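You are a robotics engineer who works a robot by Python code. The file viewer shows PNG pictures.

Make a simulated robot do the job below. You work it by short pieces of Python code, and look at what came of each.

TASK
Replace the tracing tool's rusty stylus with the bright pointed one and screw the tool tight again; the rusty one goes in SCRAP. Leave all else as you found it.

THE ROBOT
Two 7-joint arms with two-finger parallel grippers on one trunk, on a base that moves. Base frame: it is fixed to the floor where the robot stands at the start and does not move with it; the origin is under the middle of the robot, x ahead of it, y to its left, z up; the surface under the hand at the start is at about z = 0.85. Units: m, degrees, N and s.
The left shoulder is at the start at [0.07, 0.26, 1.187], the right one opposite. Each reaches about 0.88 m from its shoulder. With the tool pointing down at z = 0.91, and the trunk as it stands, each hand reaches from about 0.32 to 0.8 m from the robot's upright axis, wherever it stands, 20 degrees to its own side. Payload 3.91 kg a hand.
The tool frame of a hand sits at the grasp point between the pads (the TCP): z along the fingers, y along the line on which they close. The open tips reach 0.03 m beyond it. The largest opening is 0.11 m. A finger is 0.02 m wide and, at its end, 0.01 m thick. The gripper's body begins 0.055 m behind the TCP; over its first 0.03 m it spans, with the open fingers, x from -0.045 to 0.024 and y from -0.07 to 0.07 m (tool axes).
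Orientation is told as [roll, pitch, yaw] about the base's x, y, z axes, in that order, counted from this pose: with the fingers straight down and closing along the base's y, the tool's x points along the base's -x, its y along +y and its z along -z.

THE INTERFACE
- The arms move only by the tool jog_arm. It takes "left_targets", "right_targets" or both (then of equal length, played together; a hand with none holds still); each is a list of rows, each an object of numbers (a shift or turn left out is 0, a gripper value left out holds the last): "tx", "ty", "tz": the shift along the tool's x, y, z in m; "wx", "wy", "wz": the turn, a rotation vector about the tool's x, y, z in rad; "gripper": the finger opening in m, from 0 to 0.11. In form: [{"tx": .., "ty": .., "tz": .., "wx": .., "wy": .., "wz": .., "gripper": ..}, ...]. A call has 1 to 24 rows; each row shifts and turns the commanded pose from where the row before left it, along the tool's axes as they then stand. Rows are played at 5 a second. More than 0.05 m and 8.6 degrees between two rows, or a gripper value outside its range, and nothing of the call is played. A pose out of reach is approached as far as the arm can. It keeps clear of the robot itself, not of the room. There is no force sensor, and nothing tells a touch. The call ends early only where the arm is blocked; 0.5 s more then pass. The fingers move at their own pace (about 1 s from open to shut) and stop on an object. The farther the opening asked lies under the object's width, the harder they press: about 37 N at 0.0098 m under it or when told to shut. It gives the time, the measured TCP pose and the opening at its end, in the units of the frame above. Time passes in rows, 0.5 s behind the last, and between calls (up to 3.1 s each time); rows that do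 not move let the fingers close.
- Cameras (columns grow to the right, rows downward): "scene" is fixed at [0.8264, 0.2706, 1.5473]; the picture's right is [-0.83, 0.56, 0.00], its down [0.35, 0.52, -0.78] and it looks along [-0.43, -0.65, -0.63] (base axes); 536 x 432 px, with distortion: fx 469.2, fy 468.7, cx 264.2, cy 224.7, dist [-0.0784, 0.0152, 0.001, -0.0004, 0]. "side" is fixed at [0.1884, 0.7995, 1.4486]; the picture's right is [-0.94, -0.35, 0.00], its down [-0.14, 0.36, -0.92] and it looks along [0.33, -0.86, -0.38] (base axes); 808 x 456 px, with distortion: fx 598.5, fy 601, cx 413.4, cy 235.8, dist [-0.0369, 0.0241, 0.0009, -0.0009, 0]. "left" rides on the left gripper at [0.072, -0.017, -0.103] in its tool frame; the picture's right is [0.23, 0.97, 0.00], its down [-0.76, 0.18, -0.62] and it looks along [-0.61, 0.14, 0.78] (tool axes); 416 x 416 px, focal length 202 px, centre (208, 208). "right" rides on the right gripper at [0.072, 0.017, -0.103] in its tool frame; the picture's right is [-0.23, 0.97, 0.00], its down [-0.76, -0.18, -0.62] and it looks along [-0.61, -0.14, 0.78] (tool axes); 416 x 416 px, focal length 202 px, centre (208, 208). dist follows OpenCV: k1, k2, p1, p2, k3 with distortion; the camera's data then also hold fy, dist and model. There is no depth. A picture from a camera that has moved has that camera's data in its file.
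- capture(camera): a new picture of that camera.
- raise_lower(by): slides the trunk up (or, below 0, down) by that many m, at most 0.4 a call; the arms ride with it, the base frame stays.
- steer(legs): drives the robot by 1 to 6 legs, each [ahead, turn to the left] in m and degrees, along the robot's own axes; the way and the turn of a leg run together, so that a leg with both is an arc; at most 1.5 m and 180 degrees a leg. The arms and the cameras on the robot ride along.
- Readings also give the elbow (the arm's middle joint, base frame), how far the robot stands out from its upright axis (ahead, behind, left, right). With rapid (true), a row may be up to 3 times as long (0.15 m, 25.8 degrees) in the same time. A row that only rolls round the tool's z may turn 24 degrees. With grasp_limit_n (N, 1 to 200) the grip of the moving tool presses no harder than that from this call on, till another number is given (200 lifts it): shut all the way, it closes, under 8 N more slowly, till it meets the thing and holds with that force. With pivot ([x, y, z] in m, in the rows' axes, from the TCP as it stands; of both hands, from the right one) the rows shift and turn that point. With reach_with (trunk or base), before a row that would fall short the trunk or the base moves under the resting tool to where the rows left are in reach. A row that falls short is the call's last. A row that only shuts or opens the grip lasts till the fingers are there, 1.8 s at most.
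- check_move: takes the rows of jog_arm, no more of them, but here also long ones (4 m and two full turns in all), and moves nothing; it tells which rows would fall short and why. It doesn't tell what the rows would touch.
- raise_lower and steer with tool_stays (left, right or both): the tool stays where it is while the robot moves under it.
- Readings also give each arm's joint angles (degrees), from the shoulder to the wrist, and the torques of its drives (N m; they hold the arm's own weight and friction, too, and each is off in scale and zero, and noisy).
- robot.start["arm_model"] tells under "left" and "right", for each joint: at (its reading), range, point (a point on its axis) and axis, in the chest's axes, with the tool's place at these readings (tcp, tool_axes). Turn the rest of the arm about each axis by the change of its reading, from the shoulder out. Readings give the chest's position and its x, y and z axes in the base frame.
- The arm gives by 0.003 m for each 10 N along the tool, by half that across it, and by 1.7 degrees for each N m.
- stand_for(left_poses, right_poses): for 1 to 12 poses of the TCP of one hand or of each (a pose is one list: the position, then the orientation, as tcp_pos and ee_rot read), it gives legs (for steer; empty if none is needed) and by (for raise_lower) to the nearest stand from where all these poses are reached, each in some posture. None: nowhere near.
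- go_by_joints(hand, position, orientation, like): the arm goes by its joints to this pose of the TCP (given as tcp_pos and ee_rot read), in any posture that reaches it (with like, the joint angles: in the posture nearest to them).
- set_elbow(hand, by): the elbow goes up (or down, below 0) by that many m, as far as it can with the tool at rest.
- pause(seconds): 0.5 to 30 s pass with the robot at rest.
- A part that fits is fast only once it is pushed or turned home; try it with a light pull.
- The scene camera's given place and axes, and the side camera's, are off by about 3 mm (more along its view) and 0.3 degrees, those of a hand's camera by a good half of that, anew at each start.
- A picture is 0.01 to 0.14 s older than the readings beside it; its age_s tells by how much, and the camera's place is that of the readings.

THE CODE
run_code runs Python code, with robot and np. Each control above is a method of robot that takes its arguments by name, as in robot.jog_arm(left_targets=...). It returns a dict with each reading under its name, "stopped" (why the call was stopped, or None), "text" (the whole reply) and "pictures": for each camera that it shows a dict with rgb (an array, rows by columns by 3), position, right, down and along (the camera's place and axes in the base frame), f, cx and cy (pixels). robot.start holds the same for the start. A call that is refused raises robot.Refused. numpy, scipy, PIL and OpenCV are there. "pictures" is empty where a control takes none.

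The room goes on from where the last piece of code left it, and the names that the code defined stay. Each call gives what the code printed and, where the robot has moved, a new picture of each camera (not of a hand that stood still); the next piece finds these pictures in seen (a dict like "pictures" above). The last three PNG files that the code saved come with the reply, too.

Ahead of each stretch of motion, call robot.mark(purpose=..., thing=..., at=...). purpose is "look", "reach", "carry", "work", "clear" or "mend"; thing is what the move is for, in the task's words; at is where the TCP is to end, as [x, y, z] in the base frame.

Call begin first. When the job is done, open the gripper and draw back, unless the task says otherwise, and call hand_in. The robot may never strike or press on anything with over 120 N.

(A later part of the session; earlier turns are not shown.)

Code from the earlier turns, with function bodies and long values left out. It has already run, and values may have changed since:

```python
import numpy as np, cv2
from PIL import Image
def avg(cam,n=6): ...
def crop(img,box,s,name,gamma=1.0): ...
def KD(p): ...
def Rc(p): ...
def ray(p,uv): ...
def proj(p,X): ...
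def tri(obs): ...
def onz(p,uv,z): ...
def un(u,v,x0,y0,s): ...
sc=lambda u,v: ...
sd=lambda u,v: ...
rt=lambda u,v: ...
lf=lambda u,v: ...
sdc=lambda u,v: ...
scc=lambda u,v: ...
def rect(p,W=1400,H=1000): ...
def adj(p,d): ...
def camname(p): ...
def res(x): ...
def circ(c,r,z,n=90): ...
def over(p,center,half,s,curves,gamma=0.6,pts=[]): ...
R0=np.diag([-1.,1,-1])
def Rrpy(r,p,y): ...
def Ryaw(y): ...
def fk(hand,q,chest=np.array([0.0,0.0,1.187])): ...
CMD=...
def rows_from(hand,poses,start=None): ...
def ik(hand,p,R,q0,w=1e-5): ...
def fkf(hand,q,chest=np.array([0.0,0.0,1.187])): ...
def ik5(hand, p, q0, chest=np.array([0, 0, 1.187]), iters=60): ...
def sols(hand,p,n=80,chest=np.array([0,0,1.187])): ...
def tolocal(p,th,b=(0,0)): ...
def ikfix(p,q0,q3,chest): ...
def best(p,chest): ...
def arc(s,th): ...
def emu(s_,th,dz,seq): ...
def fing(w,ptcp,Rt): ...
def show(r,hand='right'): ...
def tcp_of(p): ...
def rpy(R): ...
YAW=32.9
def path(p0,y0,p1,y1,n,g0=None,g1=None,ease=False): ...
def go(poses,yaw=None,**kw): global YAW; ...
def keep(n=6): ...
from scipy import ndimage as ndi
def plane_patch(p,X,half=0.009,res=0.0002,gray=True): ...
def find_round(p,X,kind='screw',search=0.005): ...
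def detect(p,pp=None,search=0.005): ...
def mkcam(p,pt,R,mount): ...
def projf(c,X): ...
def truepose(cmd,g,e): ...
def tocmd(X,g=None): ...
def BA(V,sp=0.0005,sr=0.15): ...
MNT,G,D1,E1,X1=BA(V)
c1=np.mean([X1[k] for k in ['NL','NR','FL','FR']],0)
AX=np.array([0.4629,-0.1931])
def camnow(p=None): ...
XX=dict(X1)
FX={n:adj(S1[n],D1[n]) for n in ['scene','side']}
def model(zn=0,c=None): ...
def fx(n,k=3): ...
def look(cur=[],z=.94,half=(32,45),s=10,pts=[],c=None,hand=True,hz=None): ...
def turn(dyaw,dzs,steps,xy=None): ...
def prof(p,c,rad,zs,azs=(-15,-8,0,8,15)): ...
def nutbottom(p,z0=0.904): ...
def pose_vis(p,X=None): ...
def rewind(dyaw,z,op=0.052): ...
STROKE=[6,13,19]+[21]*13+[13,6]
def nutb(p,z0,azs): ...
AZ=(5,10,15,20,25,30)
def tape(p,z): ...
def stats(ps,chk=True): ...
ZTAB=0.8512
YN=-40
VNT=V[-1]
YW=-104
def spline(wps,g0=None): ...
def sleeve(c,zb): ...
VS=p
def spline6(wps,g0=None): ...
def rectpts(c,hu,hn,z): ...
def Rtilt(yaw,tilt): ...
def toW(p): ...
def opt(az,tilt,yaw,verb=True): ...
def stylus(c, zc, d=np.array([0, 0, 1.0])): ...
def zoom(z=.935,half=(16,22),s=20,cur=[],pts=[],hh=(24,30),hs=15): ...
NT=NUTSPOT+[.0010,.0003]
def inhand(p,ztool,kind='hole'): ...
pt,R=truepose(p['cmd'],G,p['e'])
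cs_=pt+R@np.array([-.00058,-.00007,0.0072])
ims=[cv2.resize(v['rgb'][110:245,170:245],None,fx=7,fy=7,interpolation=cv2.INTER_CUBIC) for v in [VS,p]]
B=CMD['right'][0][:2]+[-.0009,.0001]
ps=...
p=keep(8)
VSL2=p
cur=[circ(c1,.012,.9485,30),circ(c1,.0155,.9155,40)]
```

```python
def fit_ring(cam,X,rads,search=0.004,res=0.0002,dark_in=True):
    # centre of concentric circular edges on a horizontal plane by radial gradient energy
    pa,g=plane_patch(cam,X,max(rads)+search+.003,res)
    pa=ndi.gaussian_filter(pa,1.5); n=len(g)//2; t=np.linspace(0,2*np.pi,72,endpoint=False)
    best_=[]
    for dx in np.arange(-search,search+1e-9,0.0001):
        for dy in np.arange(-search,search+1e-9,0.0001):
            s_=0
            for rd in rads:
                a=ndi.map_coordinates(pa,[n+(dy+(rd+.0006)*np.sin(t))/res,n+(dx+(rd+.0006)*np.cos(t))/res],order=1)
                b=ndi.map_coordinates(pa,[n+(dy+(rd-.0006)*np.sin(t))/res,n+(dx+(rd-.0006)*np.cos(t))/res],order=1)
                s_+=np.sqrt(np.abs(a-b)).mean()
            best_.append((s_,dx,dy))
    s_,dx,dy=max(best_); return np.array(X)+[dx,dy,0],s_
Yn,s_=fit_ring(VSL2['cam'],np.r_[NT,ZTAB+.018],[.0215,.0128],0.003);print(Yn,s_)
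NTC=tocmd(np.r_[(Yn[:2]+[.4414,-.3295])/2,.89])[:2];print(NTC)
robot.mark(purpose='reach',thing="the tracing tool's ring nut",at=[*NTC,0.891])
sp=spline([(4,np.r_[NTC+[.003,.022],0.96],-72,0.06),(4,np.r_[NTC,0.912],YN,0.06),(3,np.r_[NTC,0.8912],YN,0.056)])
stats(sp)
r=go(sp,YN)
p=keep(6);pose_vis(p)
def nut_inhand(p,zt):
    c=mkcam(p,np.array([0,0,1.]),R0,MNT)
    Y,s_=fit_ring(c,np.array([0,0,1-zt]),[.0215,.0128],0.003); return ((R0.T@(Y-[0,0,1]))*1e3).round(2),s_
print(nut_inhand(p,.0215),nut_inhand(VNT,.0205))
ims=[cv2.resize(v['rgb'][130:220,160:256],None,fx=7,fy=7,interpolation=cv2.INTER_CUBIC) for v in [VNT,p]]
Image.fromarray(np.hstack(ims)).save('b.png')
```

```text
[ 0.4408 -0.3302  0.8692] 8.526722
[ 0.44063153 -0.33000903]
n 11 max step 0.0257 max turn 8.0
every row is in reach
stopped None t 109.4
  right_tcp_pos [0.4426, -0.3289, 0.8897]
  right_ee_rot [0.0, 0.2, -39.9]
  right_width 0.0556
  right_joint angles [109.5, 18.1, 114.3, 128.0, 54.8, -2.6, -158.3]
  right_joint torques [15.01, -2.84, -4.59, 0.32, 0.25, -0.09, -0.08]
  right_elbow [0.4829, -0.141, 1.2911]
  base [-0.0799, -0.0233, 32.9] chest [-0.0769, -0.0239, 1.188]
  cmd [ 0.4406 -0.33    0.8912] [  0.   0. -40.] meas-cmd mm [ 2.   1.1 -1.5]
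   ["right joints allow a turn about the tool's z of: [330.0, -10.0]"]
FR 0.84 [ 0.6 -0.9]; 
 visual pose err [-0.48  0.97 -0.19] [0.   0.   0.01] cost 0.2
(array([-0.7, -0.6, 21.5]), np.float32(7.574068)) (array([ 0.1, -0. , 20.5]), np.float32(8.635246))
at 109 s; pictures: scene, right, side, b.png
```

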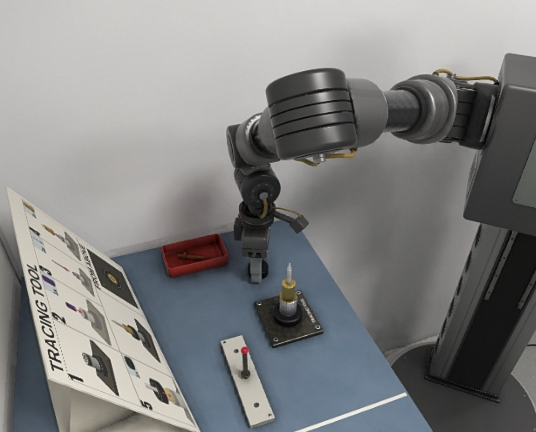

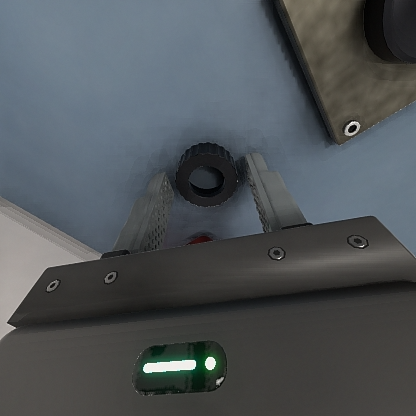

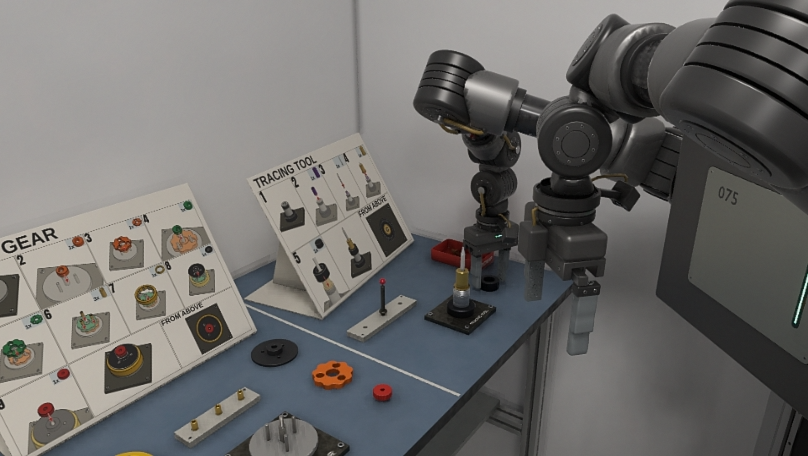

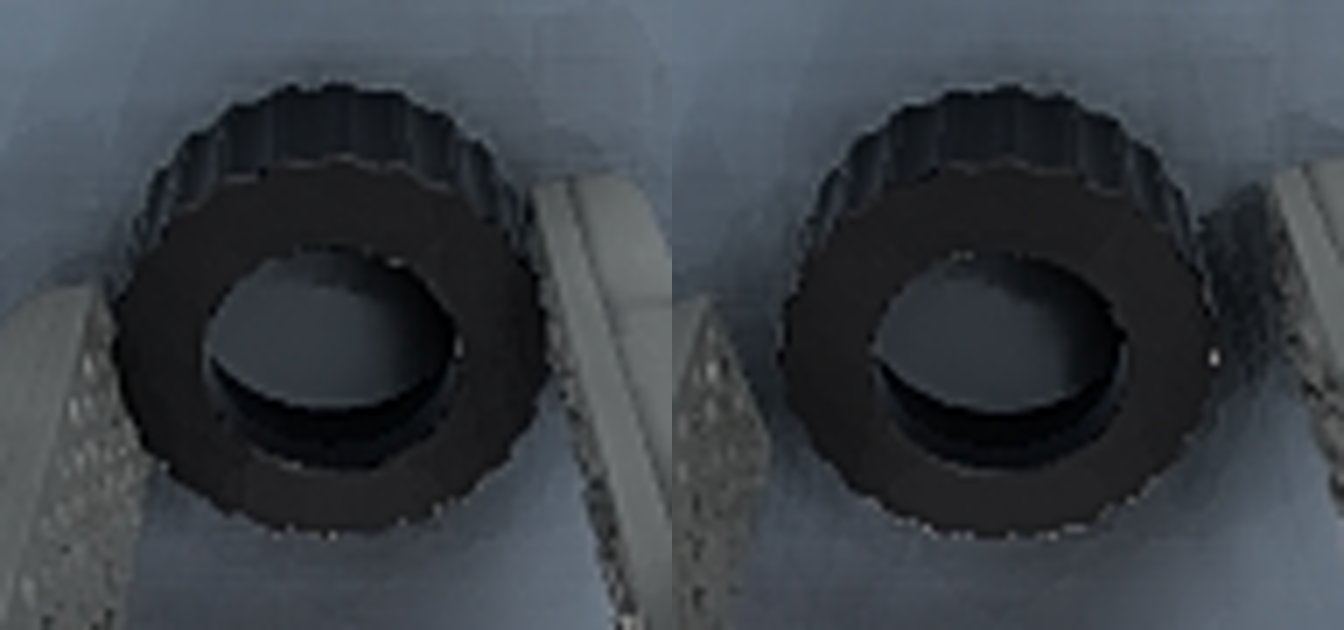

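```python
Pg=CMD['right'][0]+[.00014,-.00077,.0005]
r=go([(Pg,Ryaw(YN),0.052),(Pg,Ryaw(YN),0.0)])
robot.mark(purpose='carry',thing="the tracing tool's ring nut",at=[*AX,0.947])
B=AX+[.0005,-.0009]
sp=spline([(2,np.r_[NTC,0.918],YN,None),(4,np.r_[AX+[-.012,-.07],1.04],-26,None),(3,np.r_[B+[-.001,-.004],1.056],-13,None),(2,np.r_[B,1.04],-12,None),(5,np.r_[B,0.981],-12,None)])
stats(sp)
print([tuple(pp.round(3).tolist()) for pp,RR,_ in sp])
r=go(sp,-12)
p=keep(8);pose_vis(p)
pt,R=truepose(p['cmd'],G,p['e']); nh=nut_inhand(p,.022);cn_=pt+R@(nh[0]*1e-3);print(nh,'true tcp',pt,'nut top',cn_)
cur=[circ(cn_,.0215,cn_[2],40),circ(cn_,.0128,cn_[2],30),circ(cn_,.0215,cn_[2]-.018,40),circ(c1+[.0009,-.0006,0],.012,.9485,30)]
zoom(z=.95,half=(18,34),s=16,cur=cur,hh=(42,52),hs=10,pts=[XX['tip']])
```

```text
stopped None t 110.6
  right_tcp_pos [0.4431, -0.3294, 0.8903]
  right_ee_rot [0.0, 0.2, -39.9]
  right_width 0.043
  right_joint angles [109.6, 18.0, 114.2, 127.7, 54.9, -2.3, -158.1]
  right_joint torques [14.66, -3.11, -4.15, -0.23, 0.18, -0.17, -0.03]
  right_elbow [0.4819, -0.1419, 1.2898]
  base [-0.0799, -0.0233, 32.9] chest [-0.077, -0.0237, 1.188]
  cmd [ 0.4408 -0.3308  0.8917] [  0.   0. -40.] meas-cmd mm [ 2.3  1.4 -1.4]
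   ["right joints allow a turn about the tool's z of: [330.0, -10.0]"]
n 16 max step 0.042 max turn 4.3
every row is in reach
[(0.441, -0.331, 0.9), (0.441, -0.33, 0.918), (0.442, -0.323, 0.945), (0.444, -0.306, 0.983), (0.448, -0.284, 1.019), (0.451, -0.263, 1.04), (0.455, -0.239, 1.048), (0.46, -0.212, 1.054), (0.462, -0.198, 1.056), (0.463, -0.195, 1.05), (0.463, -0.194, 1.04), (0.463, -0.194, 1.028), (0.463, -0.194, 1.013), (0.463, -0.194, 0.997), (0.463, -0.194, 0.986), (0.463, -0.194, 0.981)]
stopped None t 114.3
  right_tcp_pos [0.464, -0.1935, 0.9798]
  right_ee_rot [0.0, -0.2, -11.9]
  right_width 0.043
  right_joint angles [118.5, -8.4, 111.6, 132.0, 59.0, 10.0, -166.1]
  right_joint torques [16.55, -1.26, -4.2, -1.63, 0.32, -0.02, 0.0]
  right_elbow [0.3945, 0.0036, 1.3597]
  base [-0.0799, -0.0233, 32.9] chest [-0.0768, -0.0241, 1.1881]
  cmd [ 0.4634 -0.194   0.981 ] [  0.   0. -12.] meas-cmd mm [ 0.6  0.5 -1.2]
   ["right joints allow a turn about the tool's z of: [330.0, 0.0]"]
NL 0.77 [ 0.3 -0.9]; NR 0.84 [ 0.2 -1.4]; FL 0.59 [ 0.5 -0.3]; FR 0.22 [-3.   2.4]; hole 0.55 [3.  2.4]; rackh1 0.92 [ 0.5 -0.7]; rackh2 0.87 [0.8 0.6]; 
 visual pose err [-0.15  1.15 -1.02] [-0.13 -0.03 -0.19] cost 3.8
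(array([ 0.6, -0.1, 22. ]), np.float32(10.147642)) true tcp [ 0.46361103 -0.19260272  0.98040629] nut top [ 0.46302232 -0.19264162  0.95840579]
at 114 s; pictures: scene, right, side, a.png, b.png
```

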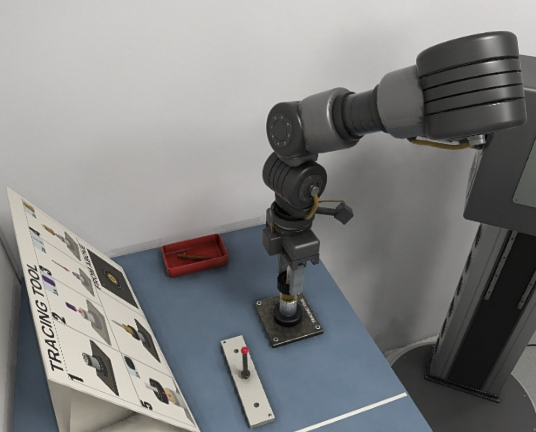

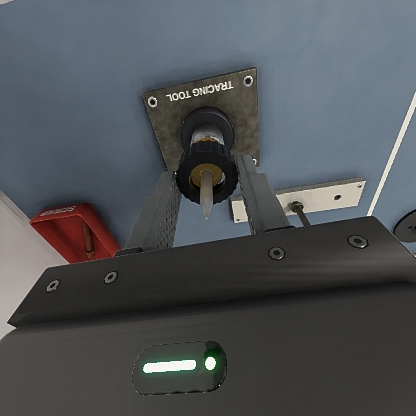

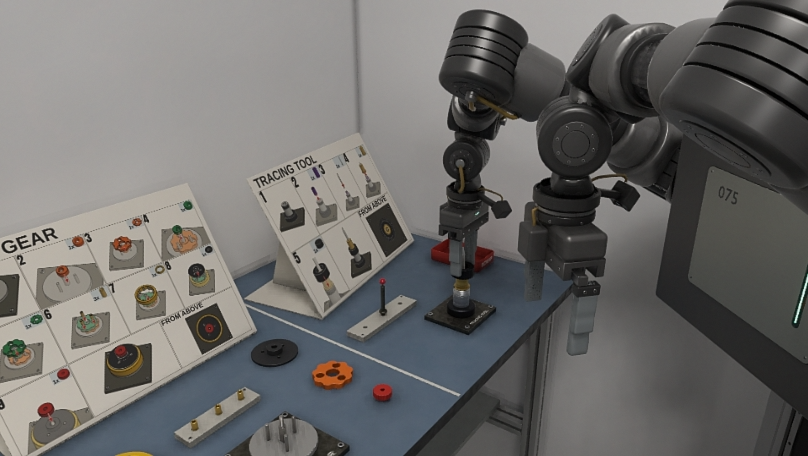

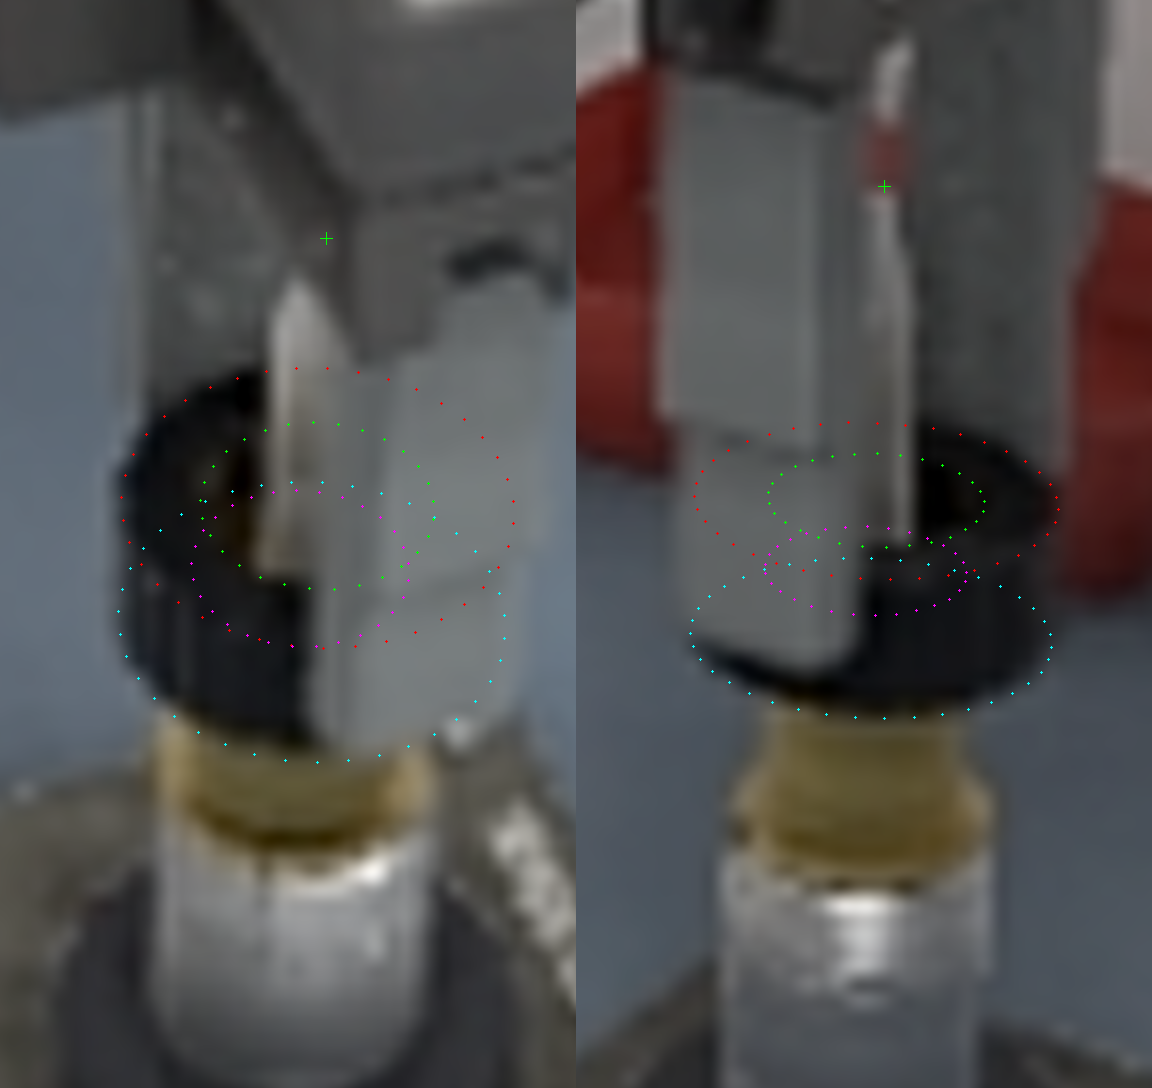

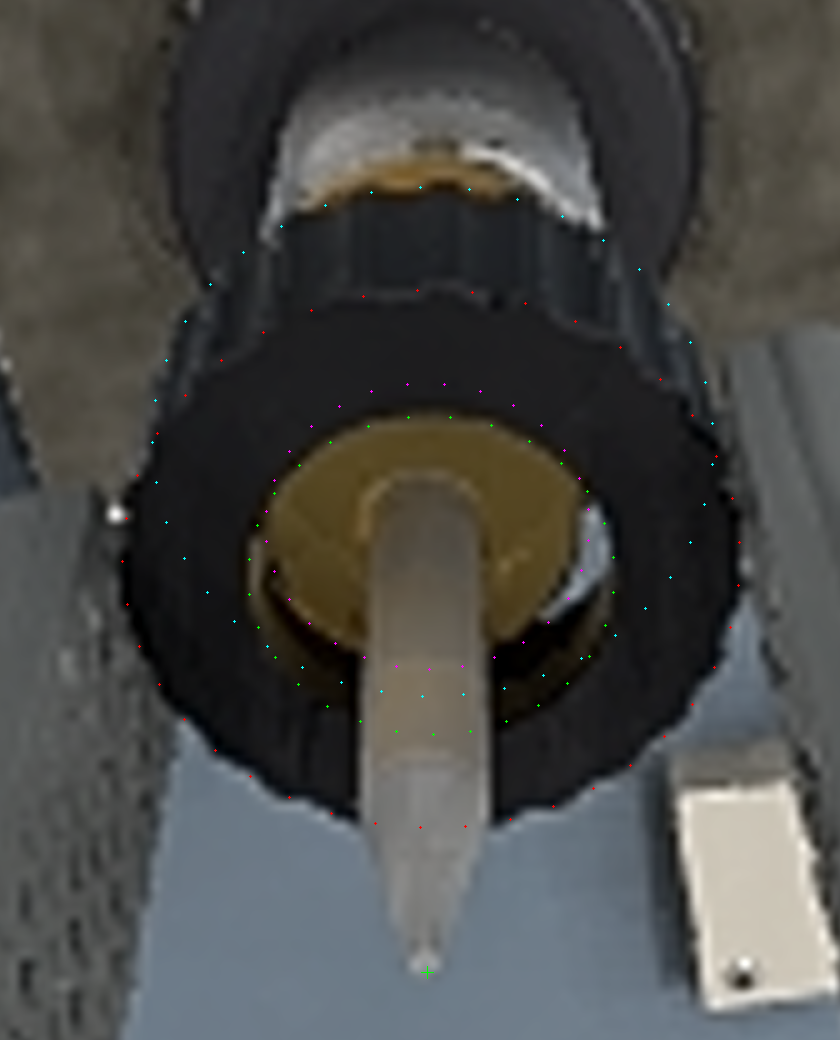

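```python
B=CMD['right'][0][:2]+[.0004,-.0006]
ps=[(np.r_[B,z],Ryaw(-12),None) for z in [.9795,.9775,.975,.9725,.970,.9675,.965]]
r=go(ps)
def nutlook():
    p=keep(8);pose_vis(p)
    pt,R=truepose(p['cmd'],G,p['e']); cn_=pt+R@(nh[0]*1e-3);print('true tcp',pt,'nut top',cn_)
    cur=[circ(cn_,.0215,cn_[2],40),circ(cn_,.0128,cn_[2],30),circ(cn_,.0215,cn_[2]-.018,40),circ(c1,.012,.9485,30)]
    zoom(z=.935,half=(18,30),s=16,cur=cur,hh=(42,52),hs=10,pts=[XX['tip']])
    return cn_
cn_=nutlook()
```

```text
stopped None t 116.2
  right_tcp_pos [0.4653, -0.1935, 0.963]
  right_ee_rot [0.0, -0.2, -11.9]
  right_width 0.043
  right_joint angles [116.2, -7.6, 112.8, 131.6, 59.1, 7.4, -166.0]
  right_joint torques [16.99, -0.9, -4.49, -1.18, 0.27, -0.27, 0.02]
  right_elbow [0.4018, 0.0043, 1.3434]
  base [-0.0799, -0.0233, 32.9] chest [-0.0769, -0.0241, 1.1881]
  cmd [ 0.4638 -0.1946  0.965 ] [  0.   0. -12.] meas-cmd mm [ 1.5  1.1 -2. ]
   ["right joints allow a turn about the tool's z of: [330.0, 0.0]"]
NL 0.77 [ 0.1 -0.8]; NR 0.86 [ 0.1 -1.6]; FL 0.63 [ 0.6 -0.2]; FR 0.19 [-3. -3.]; hole 0.53 [-2.  -0.4]; rackh1 0.95 [ 0.9 -0.5]; rackh2 0.85 [1.1 0.9]; 
 visual pose err [ 0.01  1.   -1.56] [-0.1  -0.06 -0.22] cost 3.3
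true tcp [ 0.4641768  -0.19336526  0.96385892] nut top [ 0.46359701 -0.19339278  0.94185816]
at 116 s; pictures: scene, right, side, a.png, b.png
```

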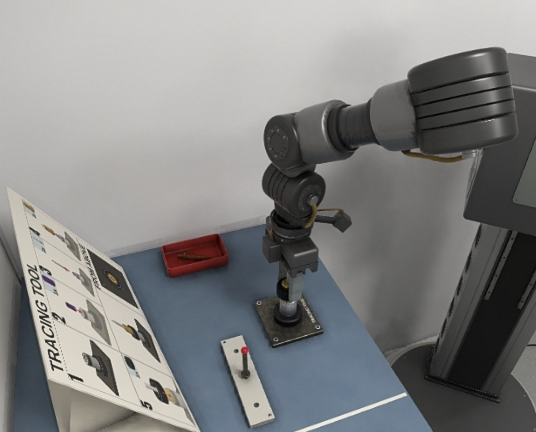

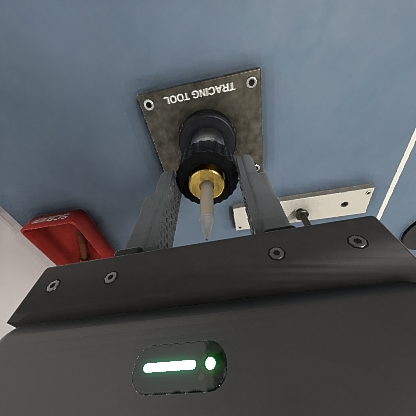

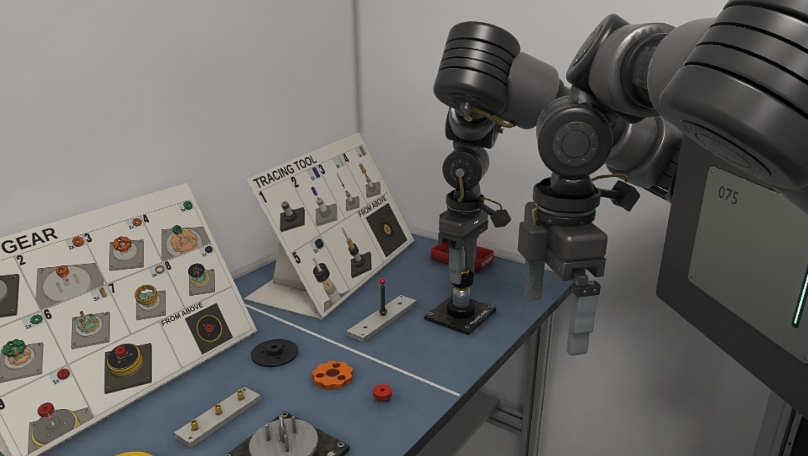

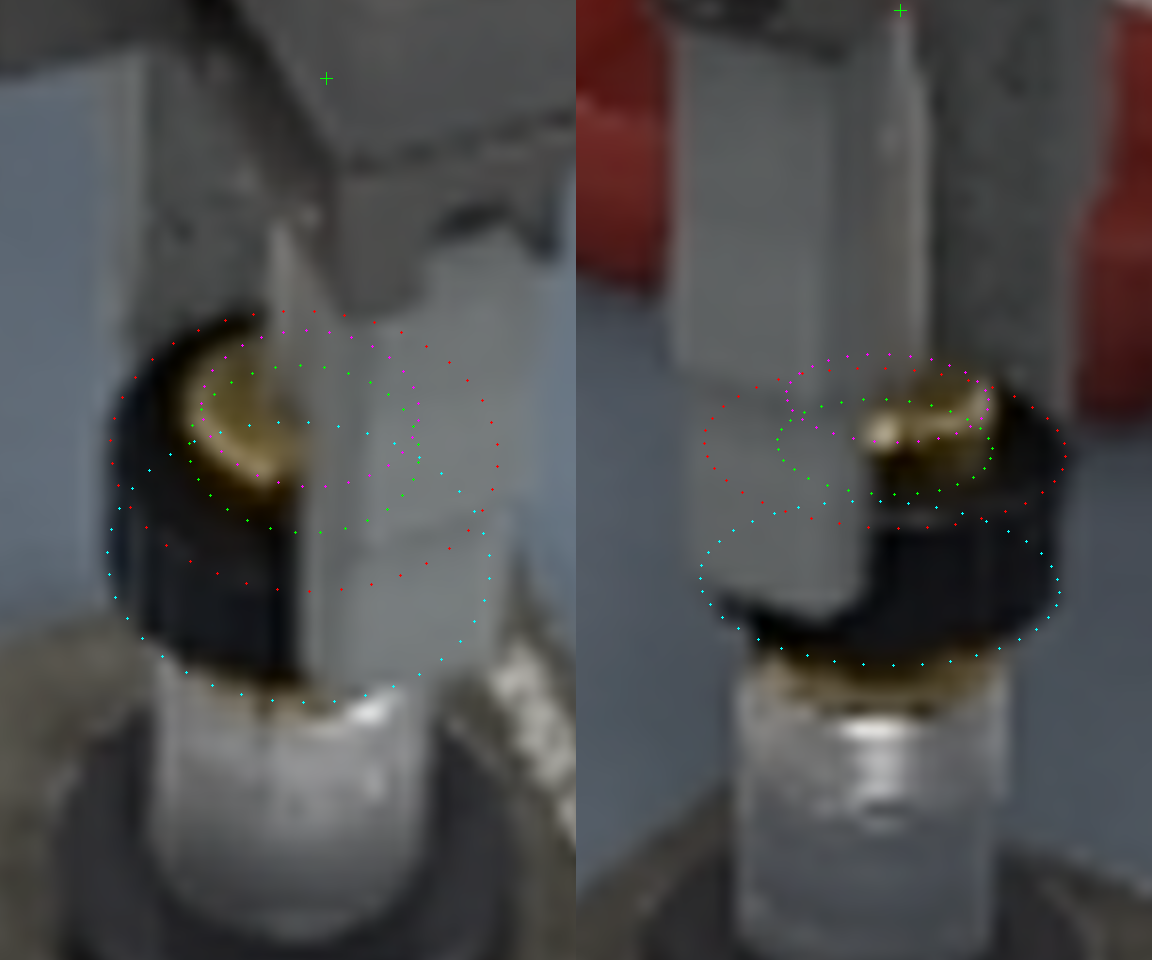

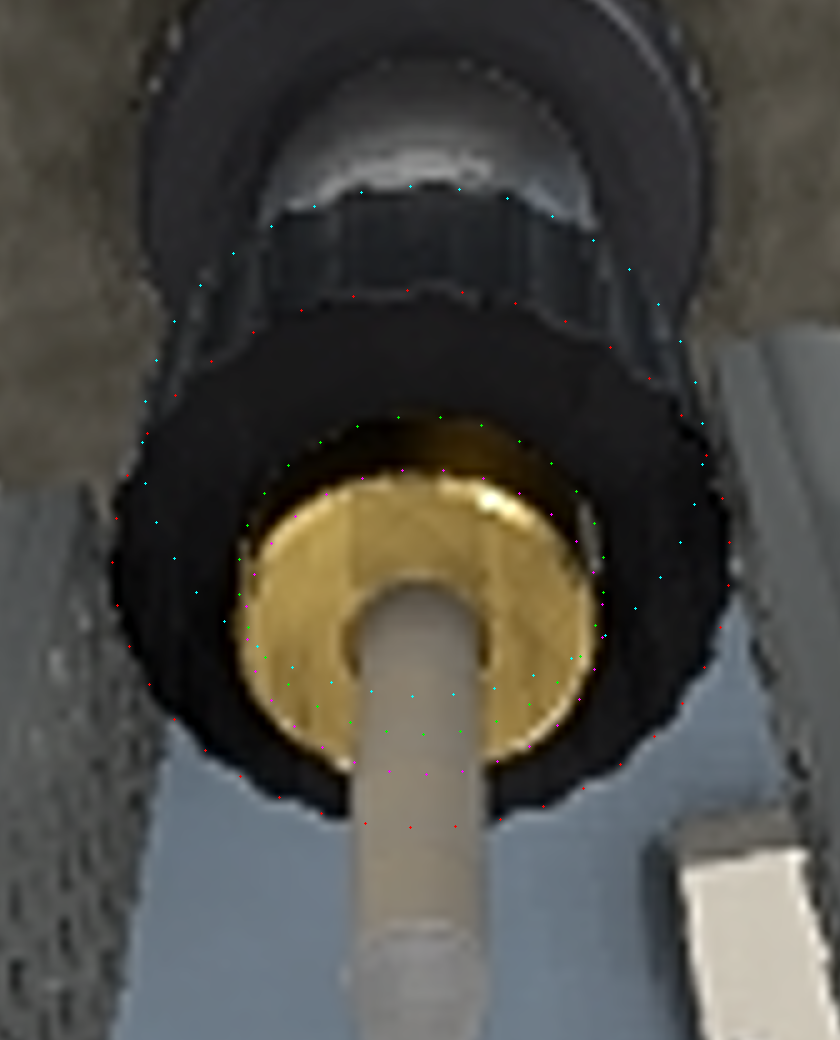

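```python
B=CMD['right'][0][:2]+[-.0003,.0005]
ps=[(np.r_[B,z],Ryaw(-12),None) for z in [.9625,.9595,.957,.9545,.952,.950,.9485,.9475]]
r=go(ps)
cn_=nutlook()
print('nut bottom (side)',nutb(fx('side',6),.909,AZ))
```

```text
stopped None t 118.0
  right_tcp_pos [0.4662, -0.1931, 0.9469]
  right_ee_rot [-0.1, -0.2, -11.9]
  right_width 0.043
  right_joint angles [114.8, -6.9, 114.6, 131.1, 58.2, 5.3, -165.5]
  right_joint torques [15.18, 0.66, -3.24, -0.9, 0.44, -0.26, -0.09]
  right_elbow [0.4034, -0.0019, 1.3324]
  base [-0.0799, -0.0233, 32.9] chest [-0.0787, -0.0213, 1.1858]
  cmd [ 0.4635 -0.1941  0.9475] [  0.   0. -12.] meas-cmd mm [ 2.7  1.  -0.6]
   ["right joints allow a turn about the tool's z of: [330.0, 0.0]"]
NL 0.76 [-0.4 -0.9]; NR 0.87 [-0.2 -1. ]; FL 0.39 [-1.  -0.6]; FR 0.12 [-3. -3.]; hole 0.51 [-2.4  2.5]; rackh1 0.42 [-3.   0.4]; rackh2 0.84 [-0.8 -0.1]; 
 visual pose err [ 0.31  0.75 -0.22] [ 0.01 -0.01 -0.2 ] cost 1.3
true tcp [ 0.46418331 -0.19313668  0.94769774] nut top [ 0.46358718 -0.19312297  0.92569742]
nut bottom (side) (np.float64(0.90875), 10, 59)
at 118 s; pictures: scene, right, side, a.png, b.png
```

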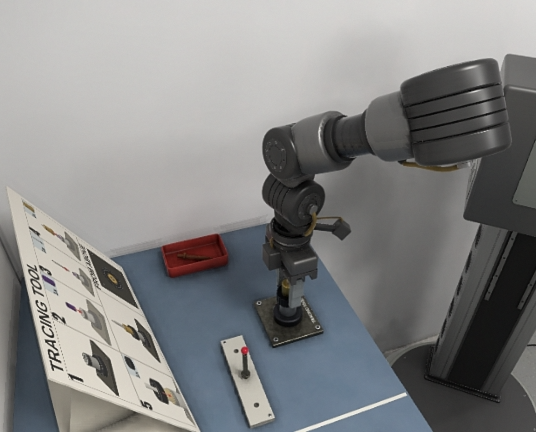

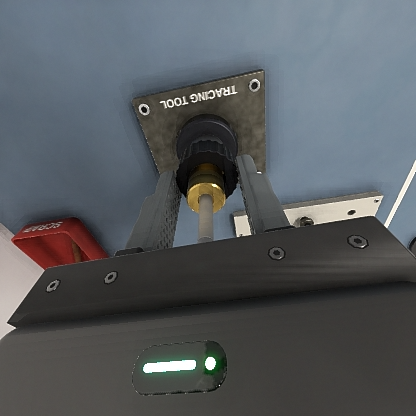

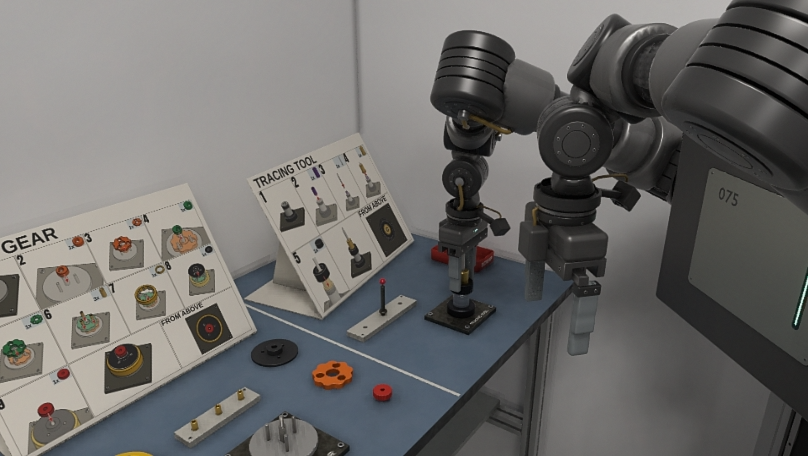

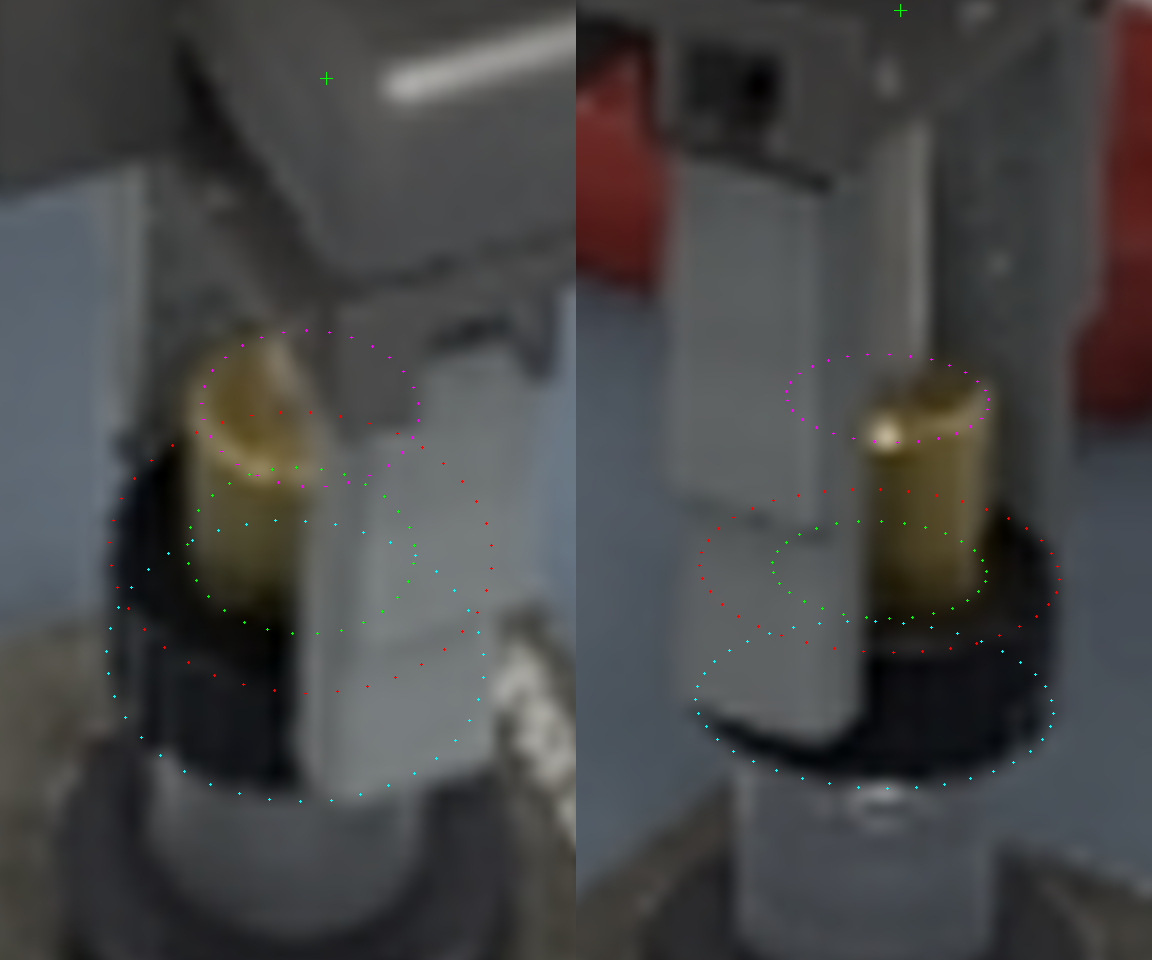

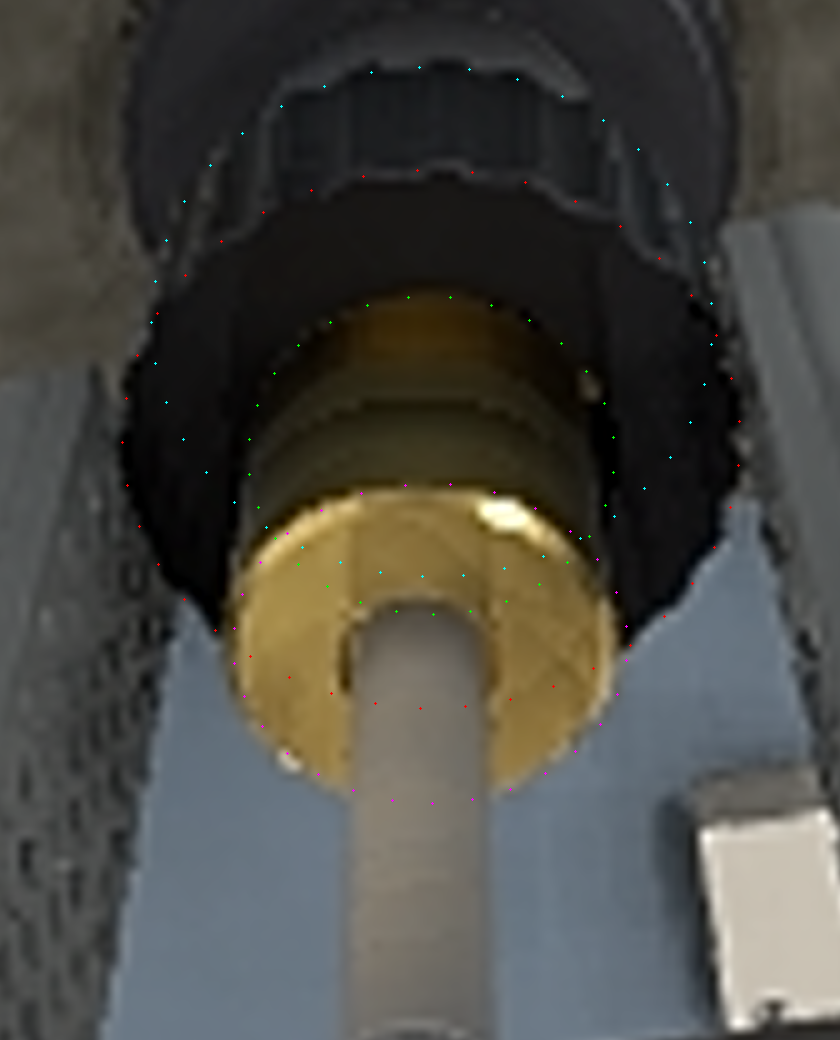

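```python
robot.mark(purpose='work',thing="the tracing tool's ring nut",at=[*AX,0.945])
CEN=np.array([0.4628,-0.1939])
p0=CMD['right'][0].copy(); off=np.array([.0006,-.0001,0])
st=[4,8,12,16,19]+[21]*12+[13,6]; cum=np.cumsum(st)/np.sum(st); print(sum(st))
ps=[]
for f in cum:
    Rr=Ryaw(-12-330*f); ps.append((np.r_[CEN,p0[2]-0.0008*min(1,f*12)-0.0014*f]-Rr@off,Rr,None))
r=go(ps,-342)
cn_=nutlook()
print('nut bottom (side)',nutb(fx('side',6),.908,AZ),nutb(fx('side',6),.908,(-40,-35,35,40)),nutb(FX['side'],.904,(-40,-35,35,40)))
```

```text
330
stopped None t 122.2
  right_tcp_pos [0.4647, -0.192, 0.946]
  right_ee_rot [0.0, -0.4, 17.9]
  right_width 0.043
  right_joint angles [115.8, -6.2, 116.3, 131.3, 56.3, 4.7, 164.3]
  right_joint torques [14.7, 0.57, -3.96, -0.36, 0.06, 0.04, 0.08]
  right_elbow [0.4077, -0.0032, 1.3379]
  base [-0.0799, -0.0232, 32.9] chest [-0.0785, -0.021, 1.1859]
  cmd [ 0.4633 -0.1936  0.9453] [ 0.  0. 18.] meas-cmd mm [1.4 1.6 0.7]
   ["right joints allow a turn about the tool's z of: [0.0, -330.0]"]
NL 0.71 [-0.9 -1.2]; NR 0.8 [-0.7 -0.9]; FL 0.63 [-1.7 -0.6]; FR 0.85 [-1.2 -0.7]; hole 0.46 [-2.6 -0.1]; rackh1 0.91 [-2.4 -0.1]; rackh2 0.25 [ 0.6 -0.5]; 
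 visual pose err [0.57 0.93 1.34] [ 0.02 -0.06 -0.2 ] cost 2.8
true tcp [ 0.46428289 -0.19247697  0.94705654] nut top [ 0.46377214 -0.19276679  0.92505597]
nut bottom (side) (np.float64(0.90587), 47, 53) (np.float64(0.90686), 12, 58) (np.float64(0.90411), 11, 59)
at 122 s; pictures: scene, right, side, a.png, b.png
```

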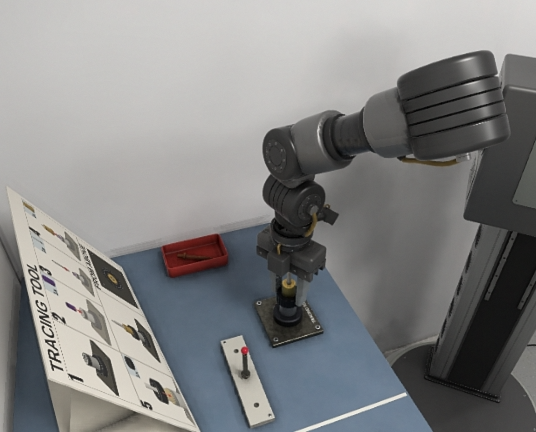

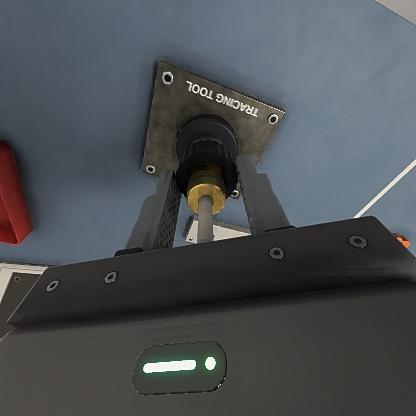

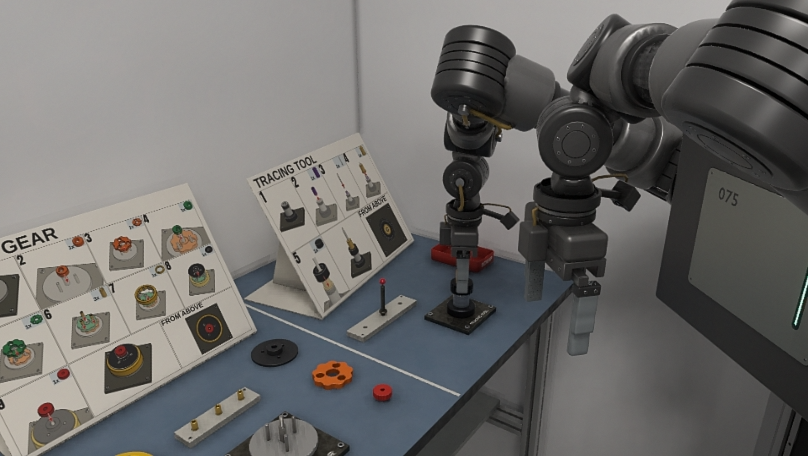

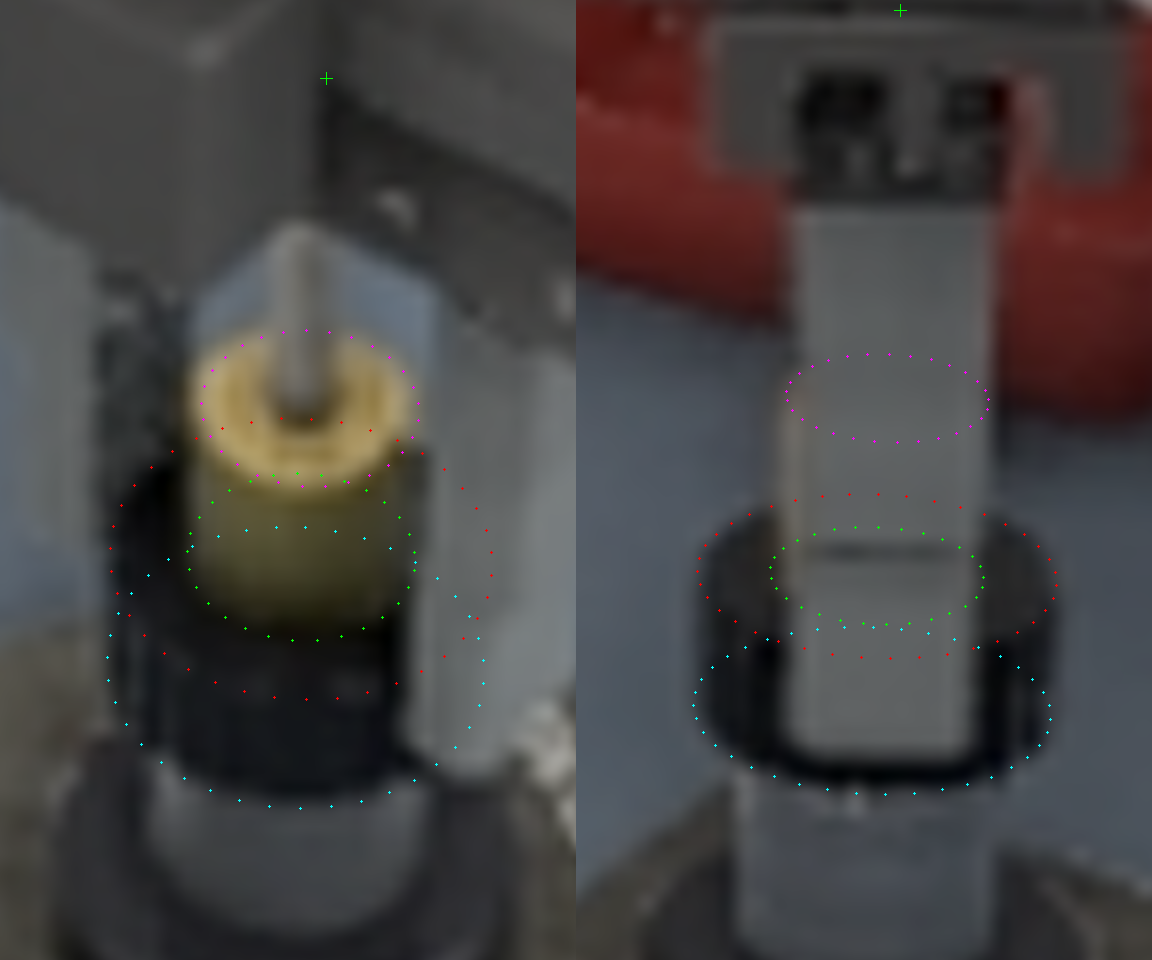

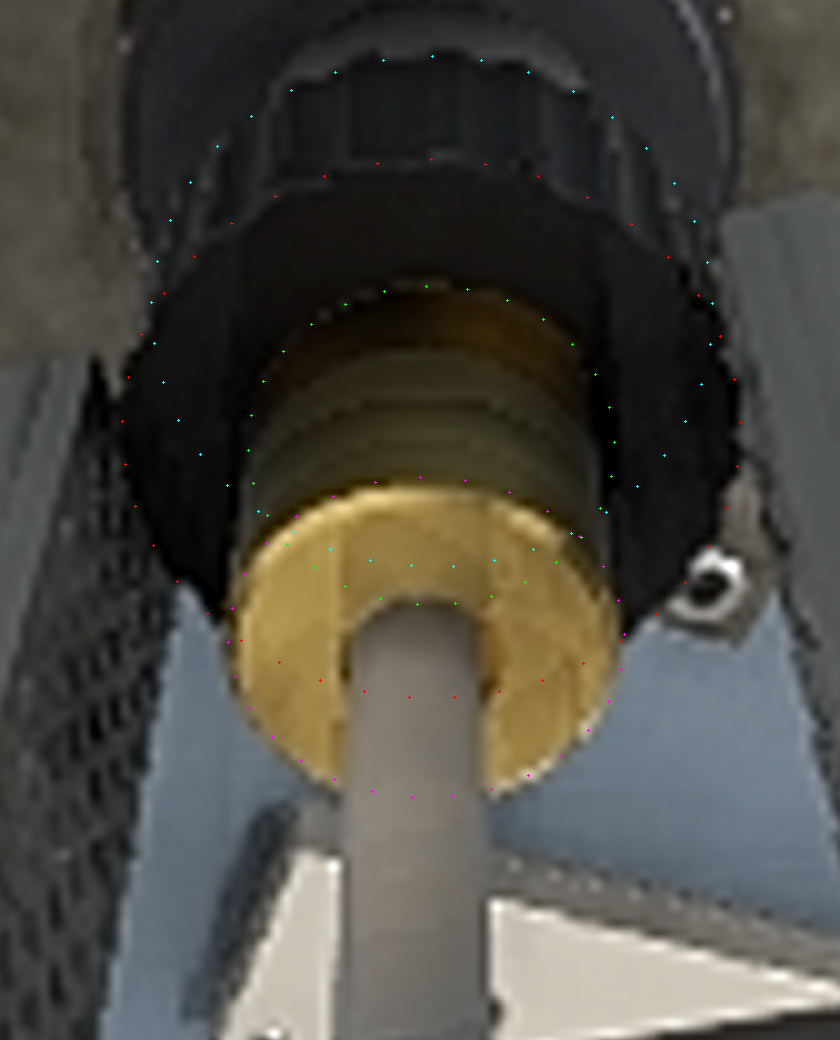

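```python
AX0=AX.copy(); AX=np.array([0.4625,-0.1940])
r=go(rewind(330,0.9470),YAW+330)
print('nut bottom',nutb(fx('side',6),.907,AZ))
r=go(turn(-330,-0.0018,STROKE),YAW-330)
p=keep(8);pose_vis(p);print('true tcp',truepose(p['cmd'],G,p['e'])[0])
AZ2=(-40,-35,35,40)
print('nut bottom',nutb(fx('side',6),.906,AZ2),nutb(fx('scene',6),.906,(-20,-10,0,10)),nutb(FX['scene'],.904,(-20,-10,0,10)))
look(model(0.002),pts=[XX[k] for k in ['NL','NR','FL','FR','tip']])
```

```text
stopped None t 127.3
  right_tcp_pos [0.4631, -0.1929, 0.9455]
  right_ee_rot [0.2, 0.0, -11.9]
  right_width 0.043
  right_joint angles [114.4, -6.9, 114.5, 131.3, 58.7, 5.2, -165.8]
  right_joint torques [17.12, -0.38, -4.75, -0.99, 0.26, -0.2, -0.04]
  right_elbow [0.4082, 0.0016, 1.3314]
  base [-0.0799, -0.0233, 32.9] chest [-0.0782, -0.0215, 1.1855]
  cmd [ 0.4625 -0.194   0.947 ] [  0.   0. -12.] meas-cmd mm [ 0.6  1.1 -1.5]
   ["right joints allow a turn about the tool's z of: [330.0, 0.0]"]
nut bottom (np.float64(0.90758), 9, 52)
stopped None t 131.3
  right_tcp_pos [0.4645, -0.1938, 0.9434]
  right_ee_rot [-0.1, 0.0, 17.8]
  right_width 0.043
  right_joint angles [115.1, -6.2, 116.4, 131.2, 56.5, 4.5, 164.7]
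  right_joint torques [16.79, 1.38, -3.61, -0.62, 0.63, 0.06, -0.12]
  right_elbow [0.4065, -0.0002, 1.3392]
  base [-0.0799, -0.0233, 32.9] chest [-0.0772, -0.0224, 1.188]
  cmd [ 0.4625 -0.194   0.9452] [ 0.  0. 18.] meas-cmd mm [ 2.   0.2 -1.8]
   ["right joints allow a turn about the tool's z of: [0.0, -330.0]"]
NL 0.75 [ 0.5 -0.4]; NR 0.82 [ 0.8 -1.1]; FL 0.67 [0.8 0.3]; FR 0.89 [ 1.2 -0.9]; hole 0.41 [-0.   0.5]; rackh1 0.81 [ 1.6 -0.4]; rackh2 0.3 [-1. -3.]; 
 visual pose err [-0.5   0.68 -1.1 ] [ 0.02 -0.03 -0.17] cost 1.6
true tcp [ 0.4623665  -0.19310412  0.94451672]
nut bottom (np.float64(0.90525), 20, 57) (np.float64(0.90605), 13, 45) (np.float64(0.90428), 14, 42)
at 131 s; pictures: scene, side, a.png, b.png
```

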